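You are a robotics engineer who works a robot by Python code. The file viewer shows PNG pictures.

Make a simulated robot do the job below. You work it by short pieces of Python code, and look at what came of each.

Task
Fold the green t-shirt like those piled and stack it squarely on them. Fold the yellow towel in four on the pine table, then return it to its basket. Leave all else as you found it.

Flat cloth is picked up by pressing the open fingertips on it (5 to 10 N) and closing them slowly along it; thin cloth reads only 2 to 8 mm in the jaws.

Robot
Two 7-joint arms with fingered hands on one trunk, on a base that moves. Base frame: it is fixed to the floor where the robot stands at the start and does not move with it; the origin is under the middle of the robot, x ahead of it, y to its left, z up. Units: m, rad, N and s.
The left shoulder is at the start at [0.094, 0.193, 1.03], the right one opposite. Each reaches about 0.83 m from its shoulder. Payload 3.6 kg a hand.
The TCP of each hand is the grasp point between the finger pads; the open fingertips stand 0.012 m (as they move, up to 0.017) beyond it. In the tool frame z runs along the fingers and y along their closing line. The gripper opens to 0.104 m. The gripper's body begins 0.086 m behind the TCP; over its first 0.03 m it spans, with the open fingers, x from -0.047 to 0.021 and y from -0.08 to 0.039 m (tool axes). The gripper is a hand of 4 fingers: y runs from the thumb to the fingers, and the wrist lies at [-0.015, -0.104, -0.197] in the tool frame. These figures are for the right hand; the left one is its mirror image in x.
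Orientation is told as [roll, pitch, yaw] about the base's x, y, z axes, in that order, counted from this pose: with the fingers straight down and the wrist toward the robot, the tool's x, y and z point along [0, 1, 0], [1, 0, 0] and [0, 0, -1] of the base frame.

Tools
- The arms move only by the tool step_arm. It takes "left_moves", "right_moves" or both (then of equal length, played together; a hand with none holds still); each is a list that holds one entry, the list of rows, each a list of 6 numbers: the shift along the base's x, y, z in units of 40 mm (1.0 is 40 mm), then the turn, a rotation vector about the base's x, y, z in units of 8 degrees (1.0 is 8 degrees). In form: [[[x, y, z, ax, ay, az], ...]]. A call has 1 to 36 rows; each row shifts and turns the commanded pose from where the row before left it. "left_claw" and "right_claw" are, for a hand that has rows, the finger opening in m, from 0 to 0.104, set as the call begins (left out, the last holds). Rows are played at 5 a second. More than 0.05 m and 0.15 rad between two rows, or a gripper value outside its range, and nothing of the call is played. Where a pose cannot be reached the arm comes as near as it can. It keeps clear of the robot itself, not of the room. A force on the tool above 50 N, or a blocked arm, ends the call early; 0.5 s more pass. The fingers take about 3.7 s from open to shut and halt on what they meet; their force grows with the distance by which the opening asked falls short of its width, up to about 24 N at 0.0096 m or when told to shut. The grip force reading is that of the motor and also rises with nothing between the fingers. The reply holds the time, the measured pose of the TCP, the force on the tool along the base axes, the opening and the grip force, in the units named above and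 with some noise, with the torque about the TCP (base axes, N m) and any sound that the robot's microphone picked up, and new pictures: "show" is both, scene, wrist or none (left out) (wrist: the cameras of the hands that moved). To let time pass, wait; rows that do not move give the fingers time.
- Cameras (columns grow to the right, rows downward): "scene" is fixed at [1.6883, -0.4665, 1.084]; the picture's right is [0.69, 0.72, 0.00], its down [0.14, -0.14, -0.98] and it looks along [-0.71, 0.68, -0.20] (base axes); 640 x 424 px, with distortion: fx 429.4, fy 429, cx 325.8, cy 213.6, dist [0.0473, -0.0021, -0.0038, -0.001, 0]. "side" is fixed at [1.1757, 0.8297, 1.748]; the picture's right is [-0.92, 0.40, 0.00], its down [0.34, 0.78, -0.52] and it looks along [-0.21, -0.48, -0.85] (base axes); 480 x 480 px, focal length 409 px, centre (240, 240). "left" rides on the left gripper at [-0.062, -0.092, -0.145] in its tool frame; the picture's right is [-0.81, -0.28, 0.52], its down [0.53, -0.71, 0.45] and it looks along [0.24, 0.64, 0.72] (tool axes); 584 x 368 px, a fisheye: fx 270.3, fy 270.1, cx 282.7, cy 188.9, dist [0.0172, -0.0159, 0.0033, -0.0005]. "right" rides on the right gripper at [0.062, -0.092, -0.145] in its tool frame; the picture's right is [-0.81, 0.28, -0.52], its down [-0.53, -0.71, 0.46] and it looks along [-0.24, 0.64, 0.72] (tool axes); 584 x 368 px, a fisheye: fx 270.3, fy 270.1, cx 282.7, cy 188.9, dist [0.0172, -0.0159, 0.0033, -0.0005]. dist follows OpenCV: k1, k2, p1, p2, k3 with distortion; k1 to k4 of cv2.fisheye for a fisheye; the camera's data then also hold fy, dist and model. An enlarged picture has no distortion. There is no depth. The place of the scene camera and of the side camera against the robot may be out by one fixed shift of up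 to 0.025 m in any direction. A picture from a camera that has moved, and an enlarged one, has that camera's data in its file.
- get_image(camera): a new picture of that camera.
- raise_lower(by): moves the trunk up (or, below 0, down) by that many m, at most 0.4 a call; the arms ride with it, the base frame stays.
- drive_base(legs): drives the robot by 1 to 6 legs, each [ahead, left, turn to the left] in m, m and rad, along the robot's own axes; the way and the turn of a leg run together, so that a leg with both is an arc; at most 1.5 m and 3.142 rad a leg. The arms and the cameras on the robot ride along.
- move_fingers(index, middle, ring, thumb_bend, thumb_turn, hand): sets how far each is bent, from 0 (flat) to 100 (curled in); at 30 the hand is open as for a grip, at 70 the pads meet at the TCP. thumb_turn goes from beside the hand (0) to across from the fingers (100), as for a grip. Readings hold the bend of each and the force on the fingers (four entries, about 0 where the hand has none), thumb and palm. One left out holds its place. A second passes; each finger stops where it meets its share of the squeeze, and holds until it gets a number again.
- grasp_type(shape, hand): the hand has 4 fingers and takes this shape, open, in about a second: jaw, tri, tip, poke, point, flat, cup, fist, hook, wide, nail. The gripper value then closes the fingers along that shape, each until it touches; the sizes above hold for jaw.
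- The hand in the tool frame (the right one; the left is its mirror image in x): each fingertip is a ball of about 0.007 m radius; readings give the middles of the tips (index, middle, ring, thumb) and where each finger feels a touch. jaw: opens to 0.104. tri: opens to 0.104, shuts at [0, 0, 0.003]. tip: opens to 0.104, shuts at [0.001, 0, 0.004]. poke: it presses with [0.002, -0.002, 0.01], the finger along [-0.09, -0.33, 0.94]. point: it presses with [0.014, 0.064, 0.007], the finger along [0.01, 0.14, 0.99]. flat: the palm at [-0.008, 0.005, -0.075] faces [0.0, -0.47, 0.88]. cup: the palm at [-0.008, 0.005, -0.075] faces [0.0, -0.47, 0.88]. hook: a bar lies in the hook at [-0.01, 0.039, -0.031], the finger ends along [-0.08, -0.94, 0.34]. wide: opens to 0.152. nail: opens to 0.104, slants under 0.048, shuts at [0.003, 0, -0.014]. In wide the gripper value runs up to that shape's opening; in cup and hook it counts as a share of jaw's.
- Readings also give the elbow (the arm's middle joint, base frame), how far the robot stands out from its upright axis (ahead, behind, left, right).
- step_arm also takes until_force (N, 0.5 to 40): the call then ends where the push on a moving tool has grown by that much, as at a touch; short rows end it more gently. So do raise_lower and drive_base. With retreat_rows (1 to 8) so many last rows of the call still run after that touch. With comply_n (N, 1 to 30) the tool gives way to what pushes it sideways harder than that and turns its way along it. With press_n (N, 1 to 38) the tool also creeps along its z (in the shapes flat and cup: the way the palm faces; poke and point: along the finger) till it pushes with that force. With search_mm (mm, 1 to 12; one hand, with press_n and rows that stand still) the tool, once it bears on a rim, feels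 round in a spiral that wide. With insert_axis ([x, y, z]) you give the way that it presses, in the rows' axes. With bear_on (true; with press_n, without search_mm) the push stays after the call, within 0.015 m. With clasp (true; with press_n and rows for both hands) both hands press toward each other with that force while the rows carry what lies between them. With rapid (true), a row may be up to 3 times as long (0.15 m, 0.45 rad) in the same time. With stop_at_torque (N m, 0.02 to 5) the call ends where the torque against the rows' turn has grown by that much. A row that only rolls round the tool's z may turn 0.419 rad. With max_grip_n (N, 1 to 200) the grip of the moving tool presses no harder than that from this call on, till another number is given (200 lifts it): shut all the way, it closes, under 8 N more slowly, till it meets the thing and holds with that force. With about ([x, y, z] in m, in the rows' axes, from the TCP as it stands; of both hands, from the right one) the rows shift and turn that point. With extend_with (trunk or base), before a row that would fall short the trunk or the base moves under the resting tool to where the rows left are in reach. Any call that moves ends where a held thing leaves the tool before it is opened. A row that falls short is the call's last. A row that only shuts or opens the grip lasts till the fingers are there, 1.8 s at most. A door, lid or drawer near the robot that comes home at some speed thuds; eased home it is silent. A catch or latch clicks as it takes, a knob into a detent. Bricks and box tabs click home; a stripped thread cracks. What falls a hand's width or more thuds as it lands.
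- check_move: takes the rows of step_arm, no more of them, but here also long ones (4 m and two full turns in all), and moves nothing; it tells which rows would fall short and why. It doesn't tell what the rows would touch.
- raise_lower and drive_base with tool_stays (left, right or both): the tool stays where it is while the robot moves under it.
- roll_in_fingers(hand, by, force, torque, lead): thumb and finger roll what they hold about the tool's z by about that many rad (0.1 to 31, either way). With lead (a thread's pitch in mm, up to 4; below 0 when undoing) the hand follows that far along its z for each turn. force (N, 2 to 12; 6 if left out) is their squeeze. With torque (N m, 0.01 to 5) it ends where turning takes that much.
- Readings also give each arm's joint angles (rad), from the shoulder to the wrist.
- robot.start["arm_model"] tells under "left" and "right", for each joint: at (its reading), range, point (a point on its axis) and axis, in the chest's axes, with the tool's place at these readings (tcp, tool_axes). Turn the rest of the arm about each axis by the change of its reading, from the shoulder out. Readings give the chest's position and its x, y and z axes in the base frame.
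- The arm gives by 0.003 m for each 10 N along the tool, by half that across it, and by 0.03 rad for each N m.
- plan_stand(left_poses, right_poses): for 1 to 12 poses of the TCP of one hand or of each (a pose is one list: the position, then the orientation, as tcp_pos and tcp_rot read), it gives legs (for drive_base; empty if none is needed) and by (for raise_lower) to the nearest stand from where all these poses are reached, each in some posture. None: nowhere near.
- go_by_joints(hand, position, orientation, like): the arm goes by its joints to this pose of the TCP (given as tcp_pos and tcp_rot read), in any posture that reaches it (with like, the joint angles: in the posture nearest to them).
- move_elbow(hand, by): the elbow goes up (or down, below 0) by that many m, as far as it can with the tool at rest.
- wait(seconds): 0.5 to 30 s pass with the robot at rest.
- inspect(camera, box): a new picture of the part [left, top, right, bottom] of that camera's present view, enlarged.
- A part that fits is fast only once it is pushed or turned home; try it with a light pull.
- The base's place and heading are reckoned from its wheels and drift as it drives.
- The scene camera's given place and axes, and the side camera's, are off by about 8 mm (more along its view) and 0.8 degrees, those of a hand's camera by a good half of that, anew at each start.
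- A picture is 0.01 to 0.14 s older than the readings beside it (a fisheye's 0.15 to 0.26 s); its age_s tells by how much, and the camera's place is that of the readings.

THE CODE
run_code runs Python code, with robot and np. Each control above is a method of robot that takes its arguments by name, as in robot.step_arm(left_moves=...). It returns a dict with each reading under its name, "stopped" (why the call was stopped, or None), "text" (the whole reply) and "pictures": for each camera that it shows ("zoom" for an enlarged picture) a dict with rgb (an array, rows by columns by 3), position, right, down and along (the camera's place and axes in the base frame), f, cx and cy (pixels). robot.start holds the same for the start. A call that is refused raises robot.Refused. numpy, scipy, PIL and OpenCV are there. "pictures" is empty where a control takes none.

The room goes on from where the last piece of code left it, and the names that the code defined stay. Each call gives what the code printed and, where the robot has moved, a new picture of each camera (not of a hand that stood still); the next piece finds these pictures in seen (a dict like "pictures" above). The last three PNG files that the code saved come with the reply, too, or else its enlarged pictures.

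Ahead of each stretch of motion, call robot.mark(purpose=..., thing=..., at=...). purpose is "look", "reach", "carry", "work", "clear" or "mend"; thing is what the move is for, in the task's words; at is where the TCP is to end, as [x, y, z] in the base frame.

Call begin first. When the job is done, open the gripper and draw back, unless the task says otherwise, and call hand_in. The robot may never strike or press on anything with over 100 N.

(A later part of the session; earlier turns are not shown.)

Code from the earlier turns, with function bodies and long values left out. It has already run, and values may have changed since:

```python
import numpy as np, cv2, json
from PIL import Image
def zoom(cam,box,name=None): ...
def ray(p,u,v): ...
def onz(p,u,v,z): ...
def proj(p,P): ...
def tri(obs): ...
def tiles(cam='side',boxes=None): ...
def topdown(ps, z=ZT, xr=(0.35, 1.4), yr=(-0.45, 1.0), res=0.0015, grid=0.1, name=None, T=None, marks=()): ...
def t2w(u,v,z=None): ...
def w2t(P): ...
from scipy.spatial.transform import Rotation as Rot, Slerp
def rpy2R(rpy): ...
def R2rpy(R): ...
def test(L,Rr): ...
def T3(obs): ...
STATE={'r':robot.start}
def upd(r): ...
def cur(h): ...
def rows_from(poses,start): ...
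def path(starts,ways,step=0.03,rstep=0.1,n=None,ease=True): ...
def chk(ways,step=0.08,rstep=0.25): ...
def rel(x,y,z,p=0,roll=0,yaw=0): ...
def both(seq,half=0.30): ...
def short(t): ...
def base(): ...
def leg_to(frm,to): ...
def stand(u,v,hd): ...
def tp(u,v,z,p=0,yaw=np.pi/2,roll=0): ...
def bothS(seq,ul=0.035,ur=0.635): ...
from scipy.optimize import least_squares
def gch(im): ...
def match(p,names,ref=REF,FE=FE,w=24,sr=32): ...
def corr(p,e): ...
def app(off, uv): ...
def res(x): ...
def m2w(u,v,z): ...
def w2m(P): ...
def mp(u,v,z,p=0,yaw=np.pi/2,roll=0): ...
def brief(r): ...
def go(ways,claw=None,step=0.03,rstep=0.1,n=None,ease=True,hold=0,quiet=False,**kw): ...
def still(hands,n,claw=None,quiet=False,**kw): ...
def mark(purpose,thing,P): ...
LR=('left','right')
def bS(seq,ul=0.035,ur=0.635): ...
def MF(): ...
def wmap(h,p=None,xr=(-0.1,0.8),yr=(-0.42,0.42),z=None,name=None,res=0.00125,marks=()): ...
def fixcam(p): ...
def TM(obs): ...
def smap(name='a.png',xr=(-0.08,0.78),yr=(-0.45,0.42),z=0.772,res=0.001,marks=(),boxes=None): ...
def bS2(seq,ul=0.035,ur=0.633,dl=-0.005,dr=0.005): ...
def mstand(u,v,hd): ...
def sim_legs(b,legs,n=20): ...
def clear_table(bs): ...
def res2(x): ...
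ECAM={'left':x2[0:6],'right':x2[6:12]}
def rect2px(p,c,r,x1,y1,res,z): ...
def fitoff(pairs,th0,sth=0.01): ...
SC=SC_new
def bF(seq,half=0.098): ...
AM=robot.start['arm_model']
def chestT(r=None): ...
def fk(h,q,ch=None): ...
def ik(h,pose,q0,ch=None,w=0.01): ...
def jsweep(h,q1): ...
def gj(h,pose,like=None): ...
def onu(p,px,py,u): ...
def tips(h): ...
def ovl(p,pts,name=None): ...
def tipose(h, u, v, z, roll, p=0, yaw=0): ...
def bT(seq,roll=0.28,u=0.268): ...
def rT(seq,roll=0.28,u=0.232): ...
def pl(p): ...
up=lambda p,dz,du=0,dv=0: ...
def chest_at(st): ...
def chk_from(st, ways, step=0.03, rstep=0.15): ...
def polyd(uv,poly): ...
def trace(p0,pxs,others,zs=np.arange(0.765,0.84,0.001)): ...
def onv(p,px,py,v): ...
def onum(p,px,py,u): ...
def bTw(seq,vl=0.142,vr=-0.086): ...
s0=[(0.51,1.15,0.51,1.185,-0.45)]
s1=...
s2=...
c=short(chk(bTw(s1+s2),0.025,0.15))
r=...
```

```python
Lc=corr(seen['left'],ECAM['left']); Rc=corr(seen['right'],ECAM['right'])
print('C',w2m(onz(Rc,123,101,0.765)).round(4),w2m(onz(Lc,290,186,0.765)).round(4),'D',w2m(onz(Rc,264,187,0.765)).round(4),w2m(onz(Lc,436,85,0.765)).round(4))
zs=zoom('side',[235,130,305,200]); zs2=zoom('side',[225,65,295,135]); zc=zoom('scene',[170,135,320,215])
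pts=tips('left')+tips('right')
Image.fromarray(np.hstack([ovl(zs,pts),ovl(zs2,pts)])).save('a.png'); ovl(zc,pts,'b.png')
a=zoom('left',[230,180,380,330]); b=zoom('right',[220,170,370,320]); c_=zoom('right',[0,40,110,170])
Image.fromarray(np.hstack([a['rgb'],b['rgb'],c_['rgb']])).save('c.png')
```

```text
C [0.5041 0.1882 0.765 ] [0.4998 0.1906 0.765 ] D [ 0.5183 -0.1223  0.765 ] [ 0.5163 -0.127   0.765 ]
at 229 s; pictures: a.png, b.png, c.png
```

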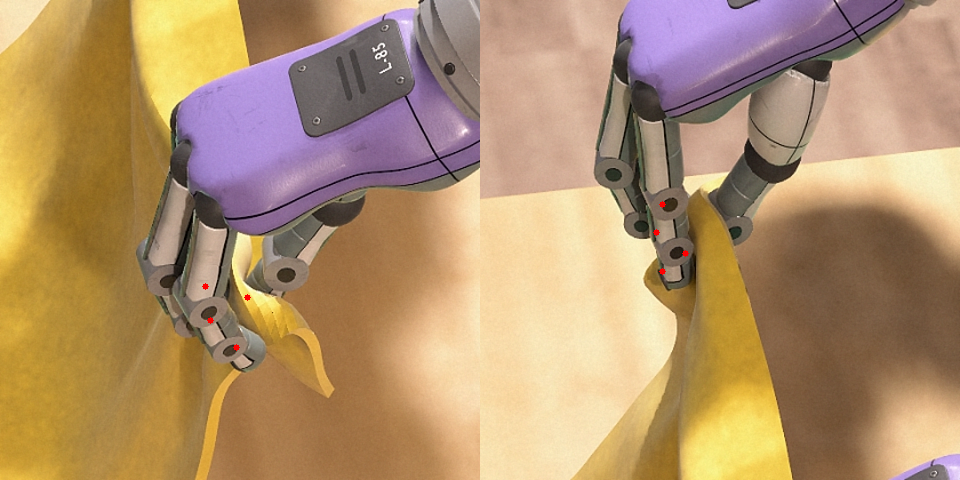

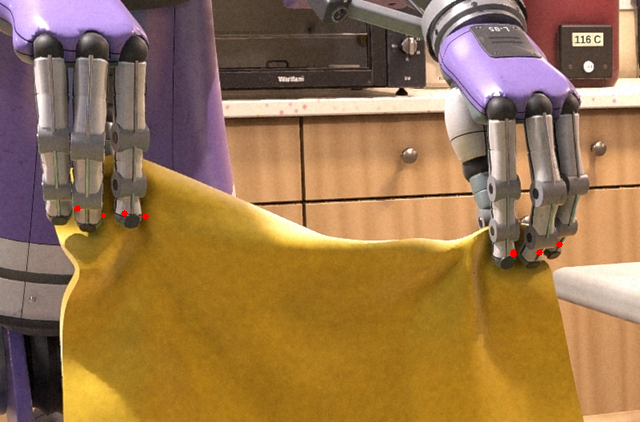

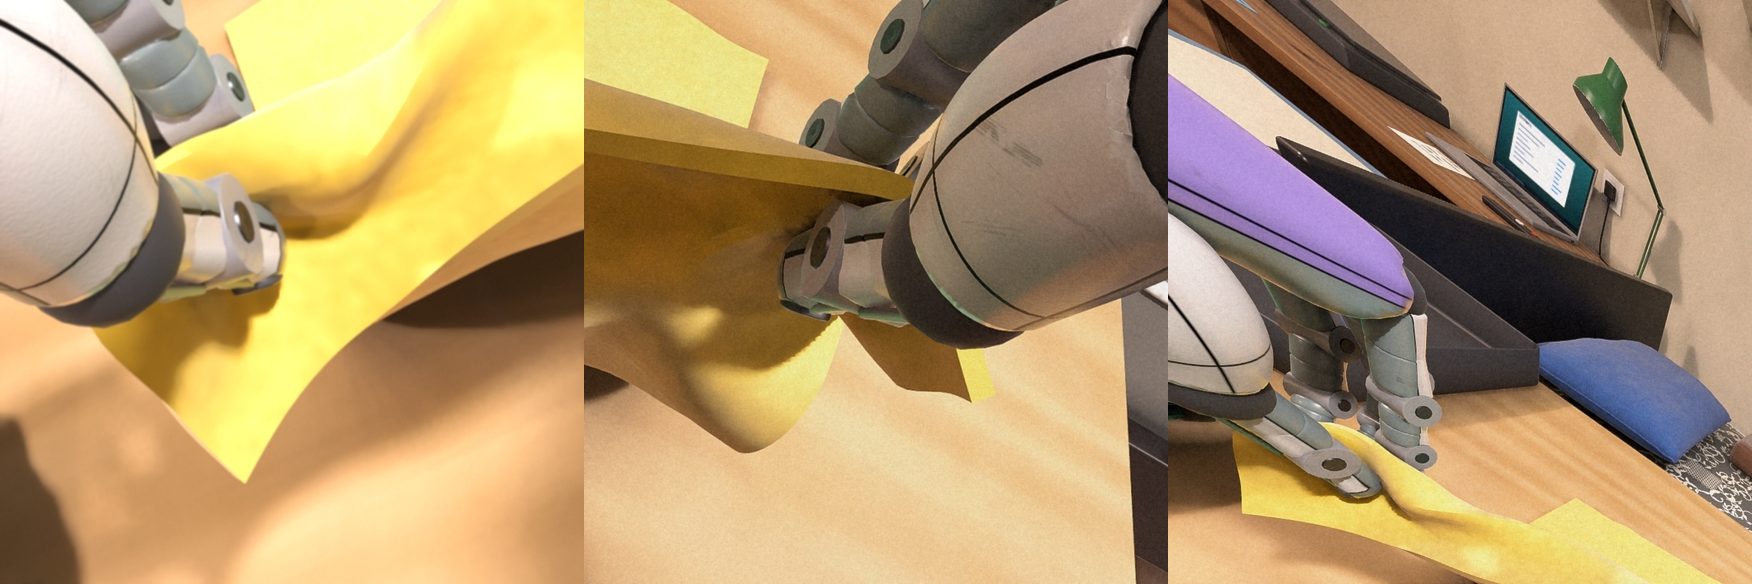

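```python
def two(seq): return {'left':[mp(*l[:4],yaw=0) for l,r in seq],'right':[mp(*r[:4],yaw=0) for l,r in seq]}
s2=[((0.30,0.141,0.912,-0.12),(0.315,-0.087,0.943,-0.12)),((0.365,0.14,0.862,-0.1),(0.395,-0.089,0.888,-0.06)),((0.415,0.139,0.812,-0.1),(0.457,-0.090,0.822,0.0)),((0.431,0.139,0.789,-0.1),(0.477,-0.091,0.789,0.0))]
o2=[((0.44,0.139,0.815,-0.1),(0.49,-0.091,0.815,-0.05)),((0.45,0.15,0.87,-0.15),(0.49,-0.10,0.87,-0.12))]
c=short(chk(two(s2+o2),0.02,0.15)); print(c)
if c.startswith('every'):
    mark('work','yellow towel',m2w(0.455,0.024,0.789))
    r=go(two(s2),step=0.014,hold=1)
    smap('a.png',xr=(0.2,0.65),yr=(-0.25,0.3),z=0.777,boxes=[[130,110,310,290]]); zoom('scene',[180,200,380,320],'b.png');
```

```text
left hand would fall short: row 14, 15 (row 14: joint 1, 2 at its end (1 is at the shoulder); short by 0.01 m and 0.0 rad; another posture of the arm reaches the last pos
at 229 s; pictures: scene, side
```

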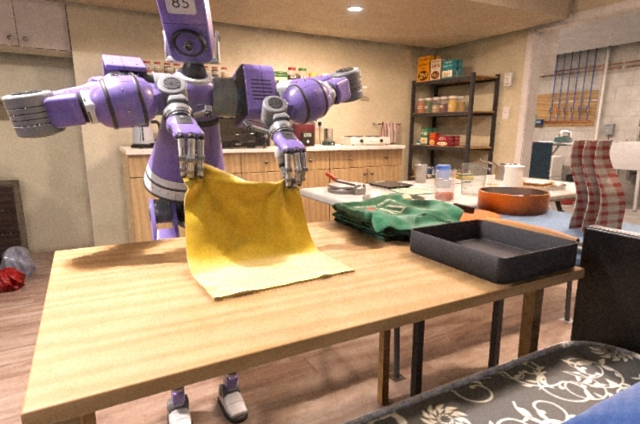

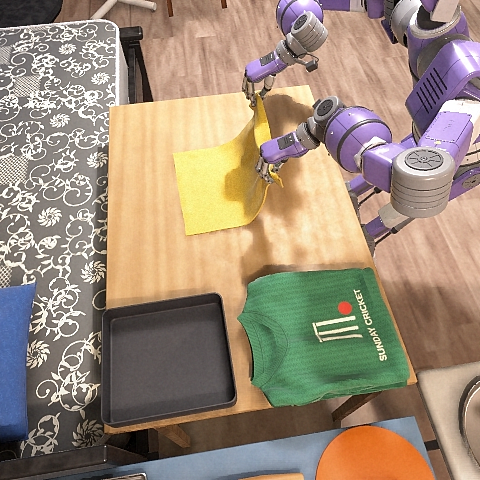

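```python
q=np.array(STATE['r']['left_joint angles']); print(q,STATE['r']['left_elbow'],STATE['r']['right_joint angles'])
pose=cur('left'); rg=np.array(AM['left']['range'])
def elbow_ik(h,pose,q0,ez):
    rg=np.array(AM[h]['range'])
    def f(q):
        P,Rt,pts=fk(h,q); return np.concatenate([(P-pose[0])*10,Rot.from_matrix(Rt@pose[1].T).as_rotvec()*2,[(pts[3][2]-ez)*3],0.003*(q-q0)])
    s=least_squares(f,np.clip(q0,rg[:,0]+.02,rg[:,1]-.02),bounds=(rg[:,0]+.01,rg[:,1]-.01)); return s.x,np.linalg.norm(s.fun[:7])
ez=STATE['r']['left_elbow'][2]
for k in range(1,12):
    q,e=elbow_ik('left',pose,q,ez-0.02*k); print(round(ez-0.02*k,2),q.round(2),round(e,3))
```

```text
[-0.831  2.234  1.087  2.389  0.628 -1.281  1.724] [0.744, 0.564, 1.202] [1.747, 0.77, -1.295, 2.37, -2.499, 1.698, -1.723]
1.18 [-0.94  2.21  1.21  2.39  0.62 -1.32  1.66] 0.0
1.16 [-1.05  2.19  1.33  2.39  0.61 -1.37  1.6 ] 0.0
1.14 [-1.14  2.18  1.43  2.39  0.6  -1.4   1.55] 0.013
1.12 [-1.14  2.18  1.43  2.39  0.6  -1.4   1.55] 0.073
1.1 [-1.14  2.18  1.43  2.39  0.6  -1.4   1.56] 0.133
1.08 [-1.14  2.18  1.43  2.39  0.6  -1.4   1.56] 0.193
1.06 [-1.14  2.18  1.43  2.39  0.6  -1.4   1.56] 0.252
1.04 [-1.14  2.18  1.43  2.39  0.59 -1.4   1.56] 0.312
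1.02 [-1.14  2.18  1.43  2.39  0.59 -1.4   1.56] 0.372
1.0 [-1.14  2.18  1.42  2.39  0.59 -1.41  1.56] 0.432
0.98 [-1.14  2.18  1.42  2.39  0.59 -1.41  1.56] 0.492
at 229 s; pictures: none, as the robot has not moved
```

```python
print(chk(two(s2),0.02,0.15)[:420])
mark('work','yellow towel',m2w(0.455,0.024,0.789))
r=go(two(s2[:2]),step=0.014,quiet=True)
r=upd(robot.raise_lower(by=-0.08,tool_stays='both')); brief(r)
c=short(chk(two(s2[2:]+o2),0.015,0.15)); print(c)
if c.startswith('every'):
    r=go(two(s2[2:]),step=0.012,hold=1)
smap('a.png',xr=(0.2,0.65),yr=(-0.25,0.3),z=0.777,boxes=[[130,110,310,290]]); zoom('scene',[180,200,380,320],'b.png');
```

```text
left hand would fall short: row 14, 15 (row 14: joint 1, 2 at its end (1 is at the shoulder); short by 0.004 m and 0.0 rad; another posture of the arm reaches the last pose; with extend_with the robot looks for a place from which the rows are in reach)
left fingertips at the last pose, as now bent (base frame): [[1.021, 0.183, 0.784], [1.027, 0.199, 0.785], [1.025, 0.217, 0.789], [1.008, 0.193, 0.784]]
right fingerti
t 234.6 stopped None chest [0.4244, 0.2144, 1.1001]
left M [0.3647 0.14   0.8621] rot [-0.002, -0.106, -0.272] F [-0.4, -0.5, 0.5] w 0.0 g 23.5 ff [0.0, 0.1, 0.0, 0.0, 0.0, 0.0]
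right M [ 0.3948 -0.0888  0.8887] rot [0.0, -0.063, -0.272] F [0.5, 0.0, 0.1] w 0.0 g 24.3 ff [0.0, 0.1, 0.0, 0.0, 0.1, 0.1]
every row is in reach
t 237.9 stopped None chest [0.4243, 0.2144, 1.1001]
left M [0.4308 0.1386 0.7891] rot [0.004, -0.098, -0.272] F [-0.6, -0.3, 1.7] w 0.0 g 24.5 ff [0.1, 0.0, 0.0, 0.0, 0.0, 0.0]
right M [ 0.477  -0.0912  0.7881] rot [-0.007, -0.005, -0.271] F [0.3, 0.0, 0.2] w 0.0 g 24.1 ff [0.1, 0.0, 0.1, 0.0, 0.1, 0.0]
at 238 s; pictures: scene, right, left, side, a.png, b.png
```

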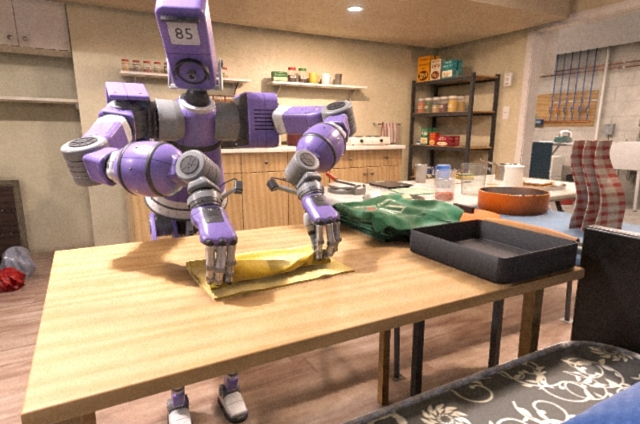

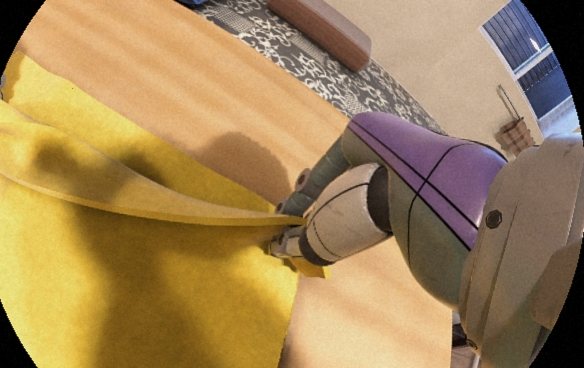

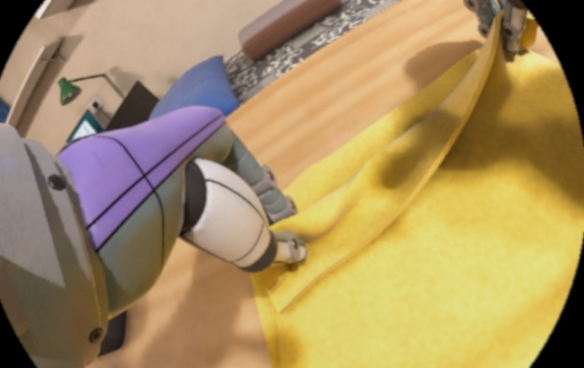

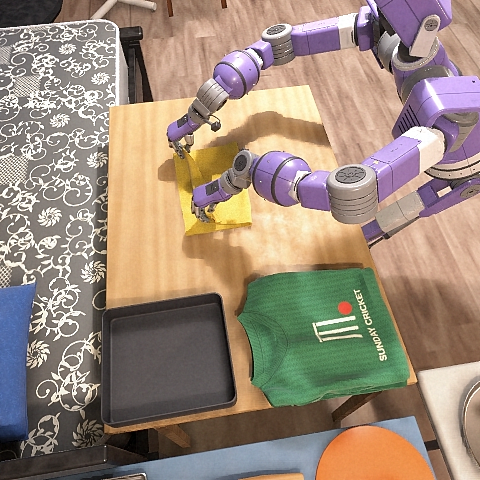

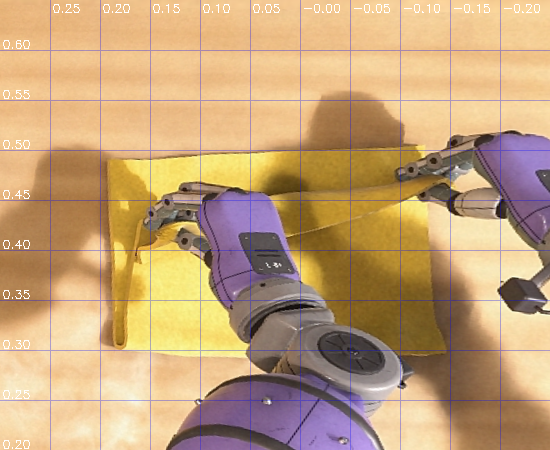

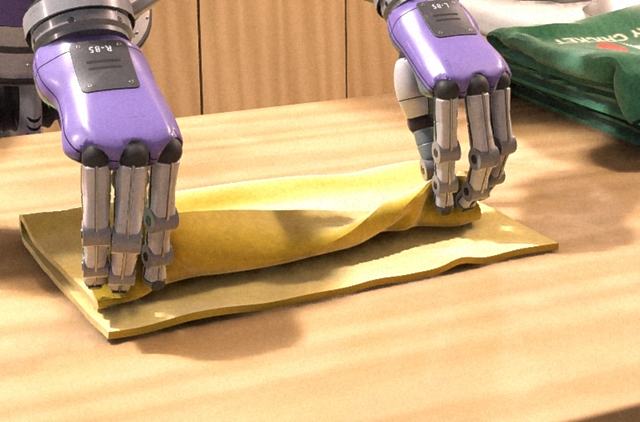

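```python
adj=[((0.412,0.142,0.822,-0.08),(0.485,-0.091,0.80,0.0)),((0.405,0.144,0.805,-0.04),(0.493,-0.090,0.793,0.03)),((0.413,0.145,0.789,0.0),(0.496,-0.089,0.788,0.05))]
o2=[((0.42,0.146,0.815,0.0),(0.505,-0.089,0.812,0.03)),((0.42,0.17,0.88,-0.1),(0.49,-0.12,0.88,-0.1))]
c=short(chk(two(adj+o2),0.012,0.15)); print(c); assert c.startswith('every')
r=go(two(adj),step=0.008,hold=1)
smap('a.png',xr=(0.2,0.65),yr=(-0.25,0.3),z=0.777,boxes=[[130,110,310,290]]);
mark('clear','yellow towel',m2w(0.455,0.024,0.88))
r=still(LR,7,claw=0.05,quiet=True)
r=go(two(o2),step=0.014,hold=1)
smap('b.png',xr=(0.2,0.65),yr=(-0.25,0.3),z=0.777,boxes=[[130,110,310,290]]); zoom('scene',[180,200,380,320],'c.png');
```

```text
every row is in reach
t 241.0 stopped None chest [0.4247, 0.2143, 1.0985]
left M [0.4139 0.1439 0.7898] rot [-0.005, -0.003, -0.272] F [0.0, -4.0, 0.5] w 0.0 g 24.3 ff [0.1, 0.1, 0.0, 0.0, 0.1, 0.0]
right M [ 0.4956 -0.0873  0.7883] rot [0.003, 0.051, -0.272] F [-0.1, 4.4, 0.2] w 0.0 g 24.2 ff [0.0, 0.0, 0.0, 0.1, 0.0, 0.1]
t 246.2 stopped None chest [0.4247, 0.2143, 1.0985]
left M [0.4196 0.1713 0.8787] rot [0.004, -0.091, -0.272] F [0.1, 0.5, 0.0] w 0.0492 g 0.1 ff [0.0, 0.0, 0.1, 0.0, 0.1, 0.0]
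right M [ 0.4902 -0.1221  0.8799] rot [0.002, -0.098, -0.27] F [0.4, -0.8, 0.0] w 0.0492 g 0.1 ff [0.1, 0.0, 0.0, 0.0, 0.1, 0.1]
at 246 s; pictures: scene, right, left, side, a.png, b.png, c.png
```

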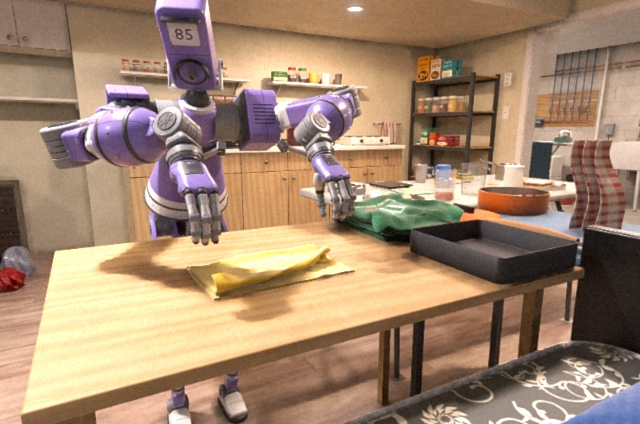

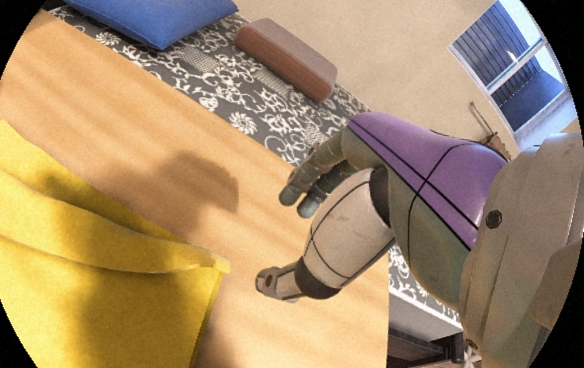

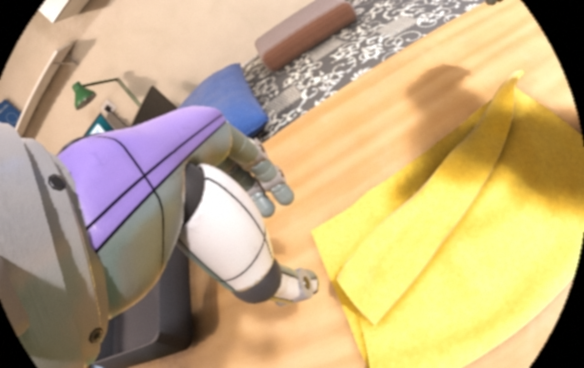

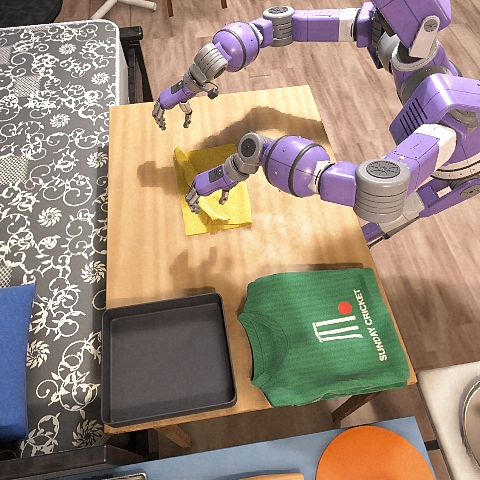

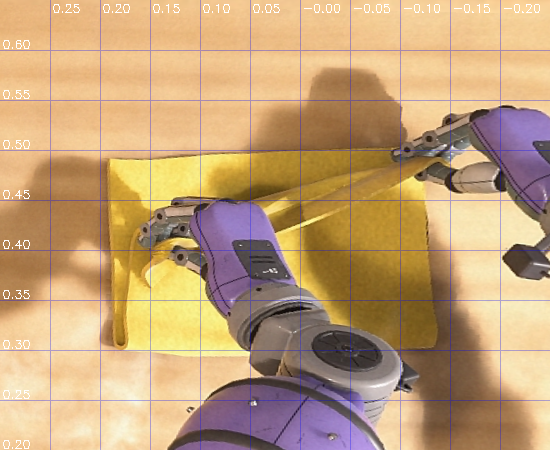

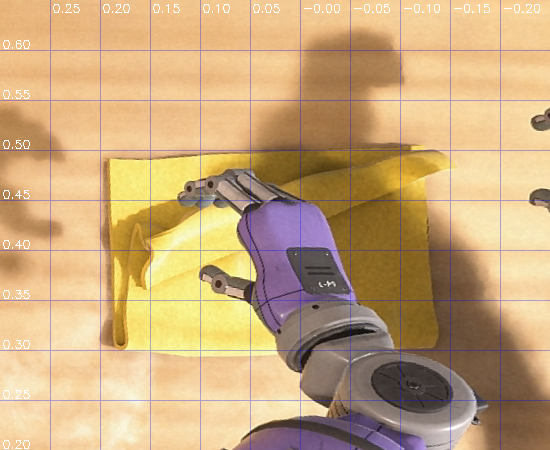

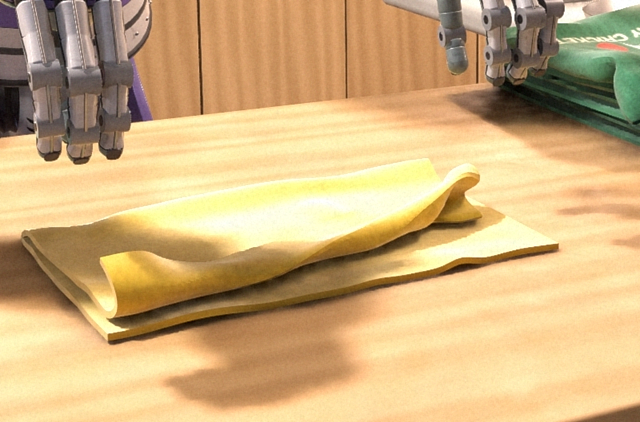

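```python
zl=zoom('left',[300,60,560,368],'a.png'); zr=zoom('right',[0,110,250,340],'b.png'); zs=zoom('side',[170,175,260,245],'c.png')
Lc=corr(seen['left'],ECAM['left']); Rc=corr(seen['right'],ECAM['right'])
edgeR=[(229,268),(200,266),(150,272),(100,268),(50,252),(0,237)]
trace(Lc,[(374,323),(400,298),(430,262),(460,222),(490,170),(510,120),(520,75)],[(Rc,edgeR)],np.arange(0.765,0.84,0.001))
```

```text
(374, 323) [(array([0.371, 0.164, 0.765]), np.float64(68.6))]
(400, 298) [(array([0.381, 0.134, 0.765]), np.float64(47.2))]
(430, 262) [(array([0.397, 0.095, 0.765]), np.float64(15.0))]
(460, 222) [(array([0.401, 0.059, 0.799]), np.float64(1.8))]
(490, 170) [(array([ 0.431, -0.   ,  0.784]), np.float64(0.0))]
(510, 120) [(array([ 0.465, -0.065,  0.78 ]), np.float64(0.0))]
(520, 75) [(array([ 0.479, -0.102,  0.813]), np.float64(0.0))]
at 246 s; pictures: a.png, b.png, c.png
```

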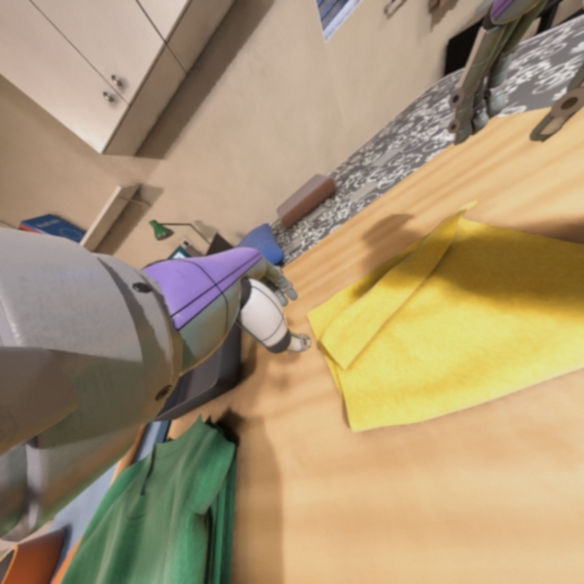

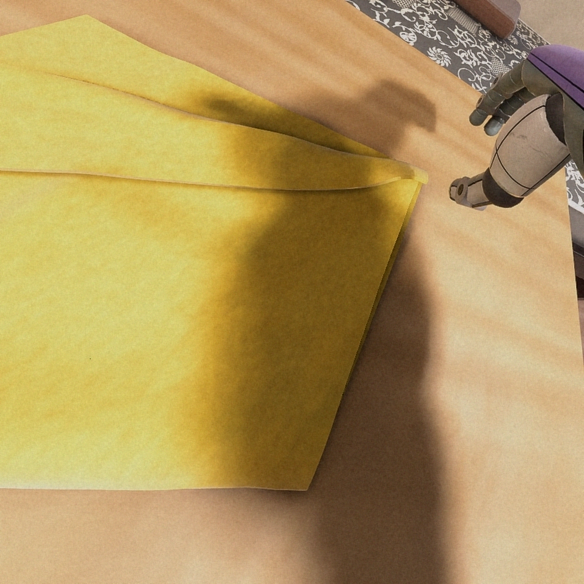

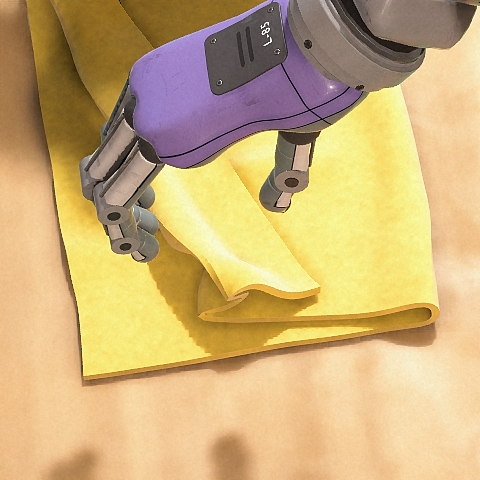

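```python
def thumbpose(u,v,z,p=-0.5,y=-0.0545):
    R=mp(0,0,0,p,0,0)[1]; return (m2w(u,v,z)-R@np.array([0,y,0.003]),R)
def bTh(seq,vl=0.13,vr=-0.065,p=-0.5): return {'left':[thumbpose(ul,vl,zl,p) for ul,zl,ur,zr in seq],'right':[thumbpose(ur,vr,zr,p) for ul,zl,ur,zr in seq]}
h0=[(0.345,0.81,0.425,0.81),(0.352,0.782,0.435,0.781)]
h1=[(0.40,0.781,0.465,0.781),(0.46,0.782,0.50,0.781),(0.51,0.781,0.53,0.781)]
h2=[(0.51,0.81,0.525,0.81),(0.44,0.88,0.44,0.88)]
print(chk(bTh(h0+h1+h2),0.02,0.15)[:900])
```

```text
left hand would fall short: row 12, 13, 14 (row 12: joint 1, 2 at its end (1 is at the shoulder); short by 0.015 m and 0.0 rad; another posture of the arm reaches the last pose; with extend_with the robot looks for a place from which the rows are in reach)
left fingertips at the last pose, as now bent (base frame): [[1.096, 0.152, 0.921], [1.1, 0.169, 0.921], [1.104, 0.185, 0.925], [1.042, 0.173, 0.891]]
right fingertips at the last pose, as now bent (base frame): [[1.047, -0.025, 0.92], [1.043, -0.042, 0.92], [1.037, -0.057, 0.924], [0.99, -0.016, 0.89]]
at 246 s; pictures: scene, side
```

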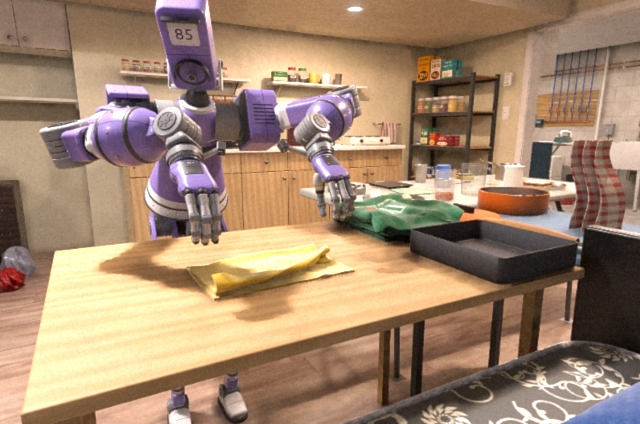

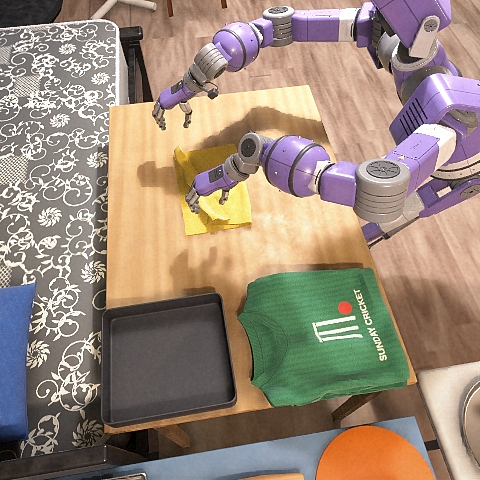

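```python
tgt=thumbpose(0.33,0.13,0.90,-0.4)
qL,e=ik('left',tgt,np.array([1.4,0.6,-0.8,1.6,0.7,-1.3,0.7])); print(qL.round(2),e,STATE['r']['left_joint angles']); jsweep('left',qL)
# later poses for this arm, in that posture
for nm,p in [('sweep end',thumbpose(0.51,0.13,0.781)),('mid pinch',mp(0.40,0.03,0.776,0,yaw=-np.pi/2)),('mid lift',mp(0.40,0.03,0.95,-0.2,yaw=-np.pi/2)),('mid lay',mp(0.40,0.16,0.80,-0.4,yaw=-np.pi/2))]:
    q,e=ik('left',p,qL); print(nm,q.round(2),round(e,3))
```

```text
[ 1.43  0.65 -0.78  2.14  0.29 -1.52  0.92] 5.818902955788934e-05 [-0.707, 2.386, 1.114, 1.756, 0.995, -0.934, 1.272]
   [0.42 0.17 0.88] [ 0.   -0.09 -0.27] elbow [0.11 0.39 1.14]
   [0.4  0.38 0.94] [ 0.22 -0.24 -0.03] elbow [0.03 0.45 1.18]
   [0.33 0.51 0.95] [ 0.25 -0.28  0.2 ] elbow [-0.06  0.49  1.15]
   [0.28 0.53 0.89] [ 0.18 -0.24  0.33] elbow [-0.1   0.5   1.07]
   [0.3  0.45 0.84] [ 0.07 -0.18  0.28] elbow [-0.08  0.49  0.98]
   [0.35 0.3  0.85] [-0.03 -0.22  0.06] elbow [-0.01  0.44  0.93]
   [0.38 0.13 0.92] [-0.   -0.4  -0.27] elbow [0.08 0.37 0.93]
sweep end [ 1.5   0.36 -0.89  1.21  0.06 -0.78  0.89] 0.0
mid pinch [ 1.56  0.14 -0.57  0.95  1.15 -1.53 -1.14] 0.0
mid lift [ 1.75  0.15 -0.38  1.06  1.31 -1.74 -0.96] 0.0
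mid lay [ 1.53  0.31 -0.14  0.74  1.35 -1.74 -1.54] 0.0
at 246 s; pictures: none, as the robot has not moved
```

```python
b0=w2m(list(base()[:2])+[0]); print(b0)
mid=[mp(0.40,0.05,0.86,0,yaw=-1.0),mp(0.40,0.03,0.776,0,yaw=-np.pi/2),mp(0.40,0.0,0.95,-0.1,yaw=-np.pi/2),mp(0.40,0.14,0.80,-0.35,yaw=-np.pi/2),mp(0.40,0.16,0.86,-0.1,yaw=-np.pi/2)]
for du in (0.04,0.07):
    st=mstand(b0[0]+du,b0[1],0)
    print(du,'sweep',chk_from(st,bTh(h0+h1+h2),0.025))
    print(du,'mid',chk_from(st,{'left':mid},0.04))
midR=[mp(0.40,-0.03,0.86,0,yaw=1.0),mp(0.40,0.03,0.776,0,yaw=np.pi/2),mp(0.40,0.05,0.95,-0.1,yaw=np.pi/2),mp(0.40,-0.09,0.80,-0.35,yaw=np.pi/2)]
print('right',chk_from(mstand(b0[0]+0.06,b0[1],0),{'right':midR},0.04))
```

```text
[-0.20916872  0.00320419  0.        ]
0.04 sweep every row is in reach
0.04 mid left hand would fall short: row 10, 11, 12, 13, 14, 15, 16 (row 10: joint 1, 2 at its end (1 is at the shoulder); short by 0.023 m and 0.14 rad; another posture of the ar
0.07 sweep every row is in reach
0.07 mid left hand would fall short: row 11, 12, 13, 14, 15 (row 11: joint 1, 2 at its end (1 is at the shoulder); short by 0.004 m and 0.052 rad; another posture of the arm reach
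right right hand would fall short: row 7, 8, 9, 10, 11, 12, 13, 14, 15, 16, 17, 18, 19, 20, 21 (row 7: joint 7 at its end (1 is at the shoulder); short by 0.004 m and 0.035 rad
at 246 s; pictures: scene, side
```

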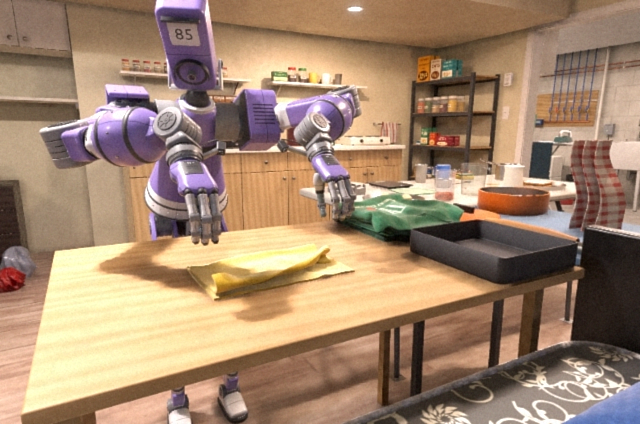

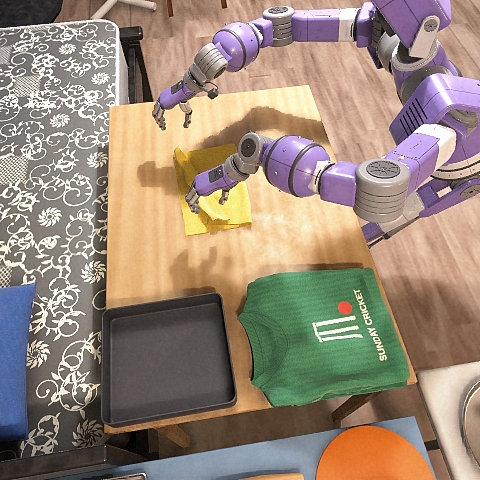

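```python
for s in [(-0.14,0.05,-0.15),(-0.14,0.10,-0.25),(-0.13,0.0,0.0),(-0.13,0.06,-0.1)]:
    st=mstand(*s)
    w=bTh(h0+h1+h2)
    print(s,'sweep',chk_from(st,w,0.03)[:120])
    print(s,'mid',chk_from(st,{'left':w['left'][-2:]+mid},0.05)[:120])
```

```text
(-0.14, 0.05, -0.15) sweep right hand would fall short: row 5 (row 5: joint 3, 5 at its end (1 is at the shoulder); short by 0.005 m and 0.017 rad;
(-0.14, 0.05, -0.15) mid every row is in reach
(-0.14, 0.1, -0.25) sweep right hand would fall short: row 5, 6 (row 5: joint 5 at its end (1 is at the shoulder); short by 0.013 m and 0.07 rad; 
(-0.14, 0.1, -0.25) mid every row is in reach
(-0.13, 0.0, 0.0) sweep every row is in reach
(-0.13, 0.0, 0.0) mid every row is in reach
(-0.13, 0.06, -0.1) sweep right hand would fall short: row 4, 5 (row 4: joint 5 at its end (1 is at the shoulder); short by 0.004 m and 0.017 rad;
(-0.13, 0.06, -0.1) mid every row is in reach
at 246 s; pictures: scene, side
```

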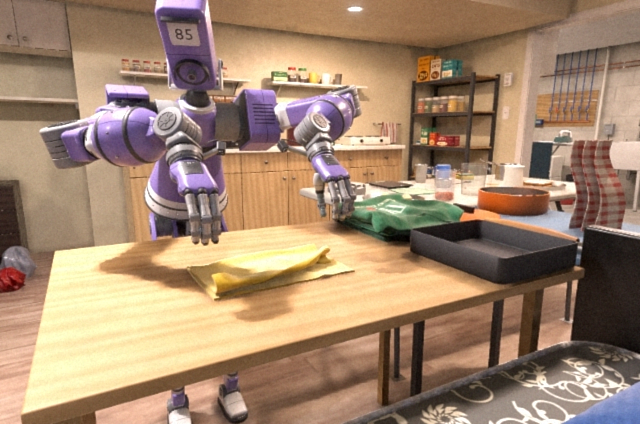

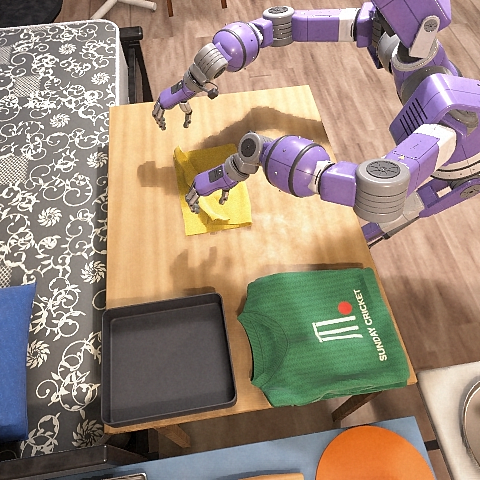

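```python
mark('mend','yellow towel',m2w(0.44,0.03,0.81))
r=upd(robot.drive_base(legs=[[0.08,0.0,0.0]],tool_stays='both')); brief(r); print(w2m(list(base()[:2])+[0]))
c=short(chk(bTh(h0+h1+h2),0.02,0.15)); print(c); assert c.startswith('every')
r=go(bTh(h0[:1]),claw=0.095,step=0.016,rstep=0.06,hold=1)
print([w2m(tips(h)[3]).round(4) for h in LR])
wmap('left',xr=(0.25,0.6),yr=(-0.2,0.25),z=0.78,res=0.0007,name='a.png',marks=[(0.352*SC,0.13*SC),(0.435*SC,-0.065*SC)]);wmap('right',xr=(0.25,0.6),yr=(-0.2,0.25),z=0.78,res=0.0007,name='b.png',marks=[(0.352*SC,0.13*SC),(0.435*SC,-0.065*SC)]);
```

```text
t 248.6 stopped None chest [0.501, 0.193, 1.0999]
left M [0.4193 0.1718 0.8789] rot [0.003, -0.094, -0.272] F [0.0, -0.1, 0.4] w 0.0492 g 0.0 ff [0.0, 0.0, 0.0, 0.1, 0.0, 0.0]
right M [ 0.4903 -0.121   0.8796] rot [0.002, -0.098, -0.27] F [0.3, -0.8, 0.2] w 0.0492 g 0.1 ff [0.0, 0.0, 0.0, 0.0, 0.0, 0.0]
[-0.12868933  0.00236377  0.        ]
every row is in reach
t 250.9 stopped None chest [0.5015, 0.1929, 1.0998]
left M [0.3912 0.1295 0.8384] rot [0.004, -0.504, -0.271] F [-0.3, 0.5, 0.0] w 0.0944 g 0.1 ff [0.0, 0.0, 0.0, 0.0, 0.0, 0.0]
right M [ 0.4716 -0.0652  0.8387] rot [0.002, -0.499, -0.269] F [0.7, -0.8, 0.2] w 0.0956 g 0.0 ff [0.0, 0.1, 0.0, 0.0, 0.1, 0.1]
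[array([0.3443, 0.1297, 0.8094]), array([ 0.425 , -0.0656,  0.8098])]
at 251 s; pictures: scene, right, left, side, a.png, b.png
```

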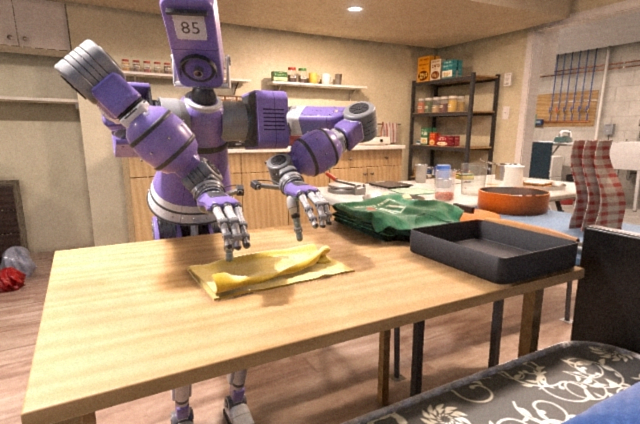

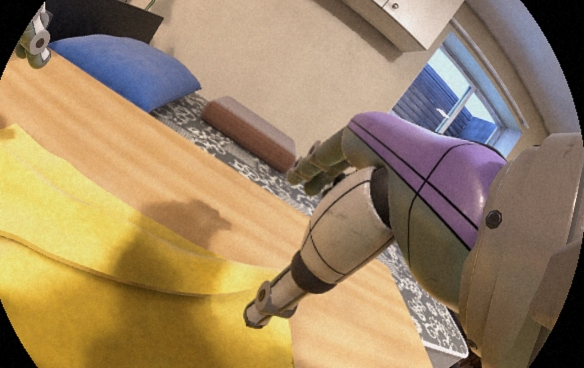

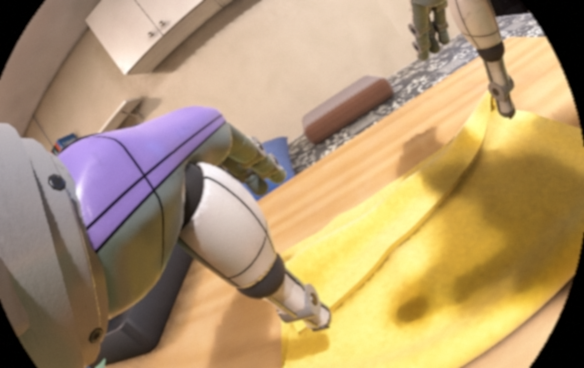

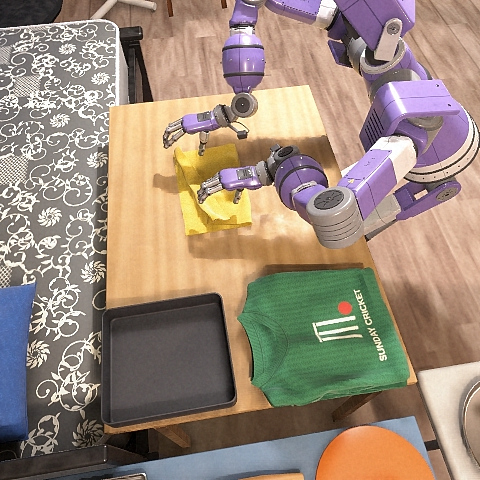

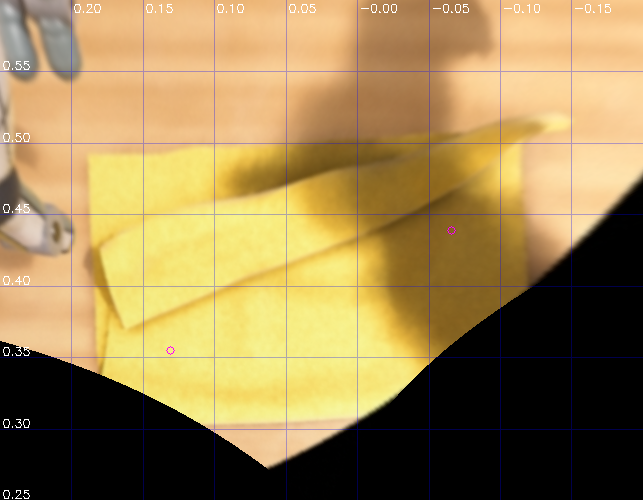

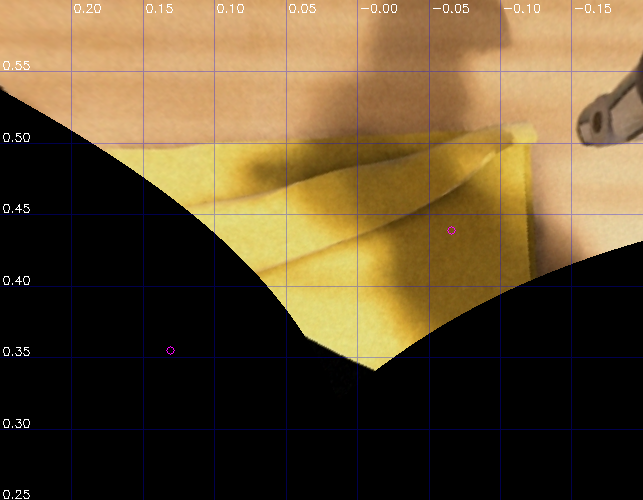

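```python
mark('mend','yellow towel',m2w(0.56,0.03,0.81))
r=go(bTh([(0.358,0.781,0.442,0.780),(0.40,0.781,0.47,0.780),(0.44,0.783,0.495,0.781)]),step=0.008,until_force=3)
zoom('scene',[180,200,380,320],'a.png'); zoom('side',[165,135,265,245],'b.png');
```

```text
t 256.1 stopped None chest [0.5016, 0.1929, 1.0995]
left M [0.4866 0.1303 0.812 ] rot [-0.002, -0.499, -0.274] F [-0.4, 0.2, 0.5] w 0.0944 g 0.1 ff [0.0, 0.0, 0.1, 0.1, 0.1, 0.0]
right M [ 0.5411 -0.0648  0.8099] rot [-0.002, -0.504, -0.276] F [1.0, -0.7, 0.5] w 0.0956 g 0.1 ff [0.1, 0.0, 0.0, 0.0, 0.0, 0.0]
at 256 s; pictures: scene, right, left, side, a.png, b.png
```

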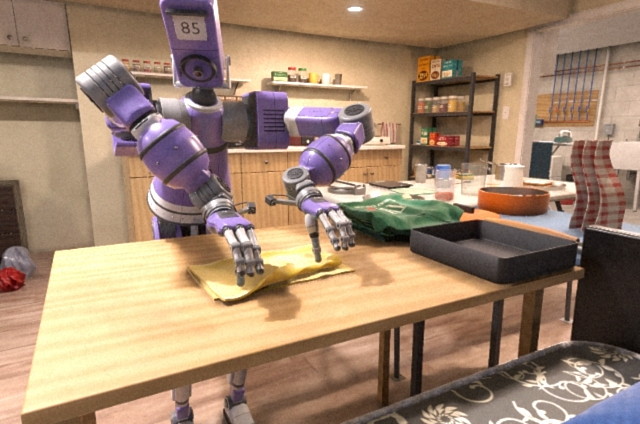

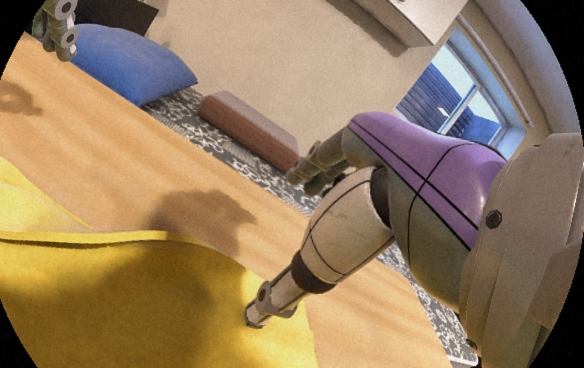

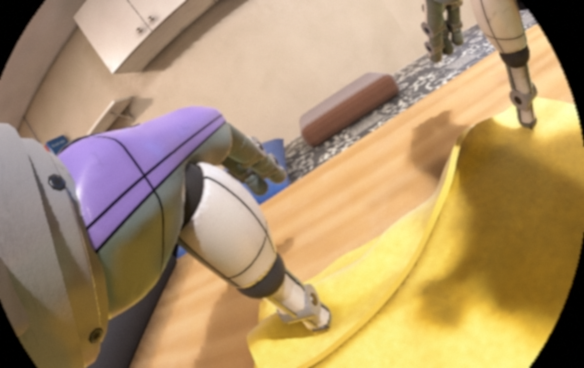

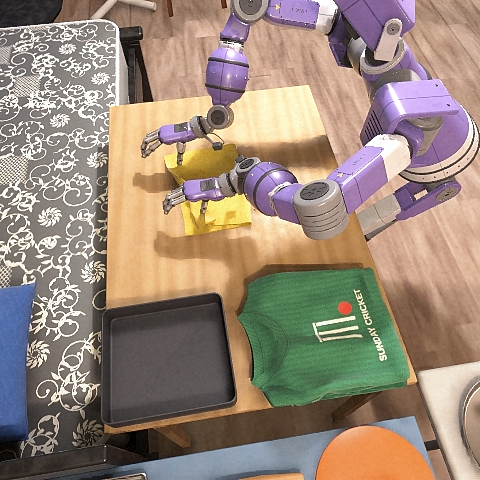

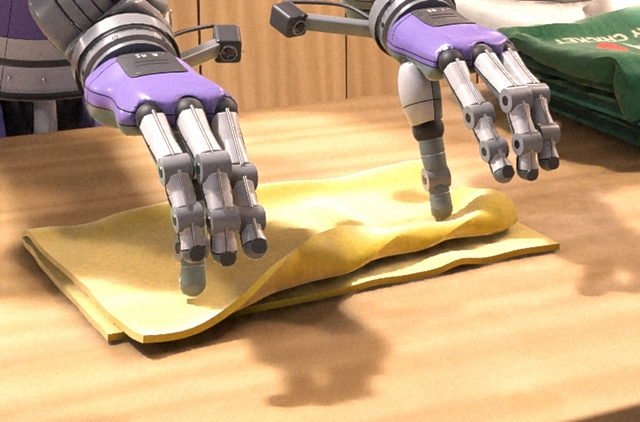

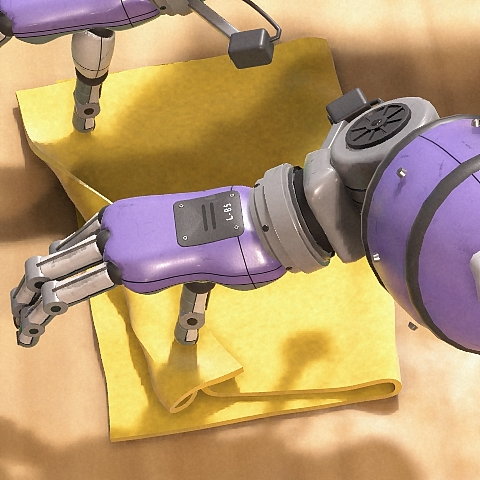

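```python
W={'left':[thumbpose(0.475,0.135,0.779),thumbpose(0.525,0.14,0.778)],'right':[thumbpose(0.495,-0.07,0.81),thumbpose(0.48,-0.10,0.85)]}
c=short(chk(W,0.015,0.15)); print(c); assert c.startswith('every')
r=go(W,step=0.008,until_force=3)
zoom('scene',[180,200,380,320],'a.png'); zoom('side',[155,135,265,245],'b.png');
```

```text
every row is in reach
t 260.5 stopped None chest [0.5015, 0.193, 1.0992]
left M [0.5697 0.1399 0.8068] rot [-0.002, -0.497, -0.272] F [-0.5, 0.4, 1.2] w 0.0916 g 0.0 ff [0.0, 0.0, 0.0, 0.0, 0.0, 0.0]
right M [ 0.5256 -0.0996  0.8786] rot [0.0, -0.499, -0.272] F [0.8, -0.8, 0.2] w 0.0956 g 0.0 ff [0.0, 0.0, 0.0, 0.0, 0.1, 0.1]
at 261 s; pictures: scene, right, left, side, a.png, b.png
```

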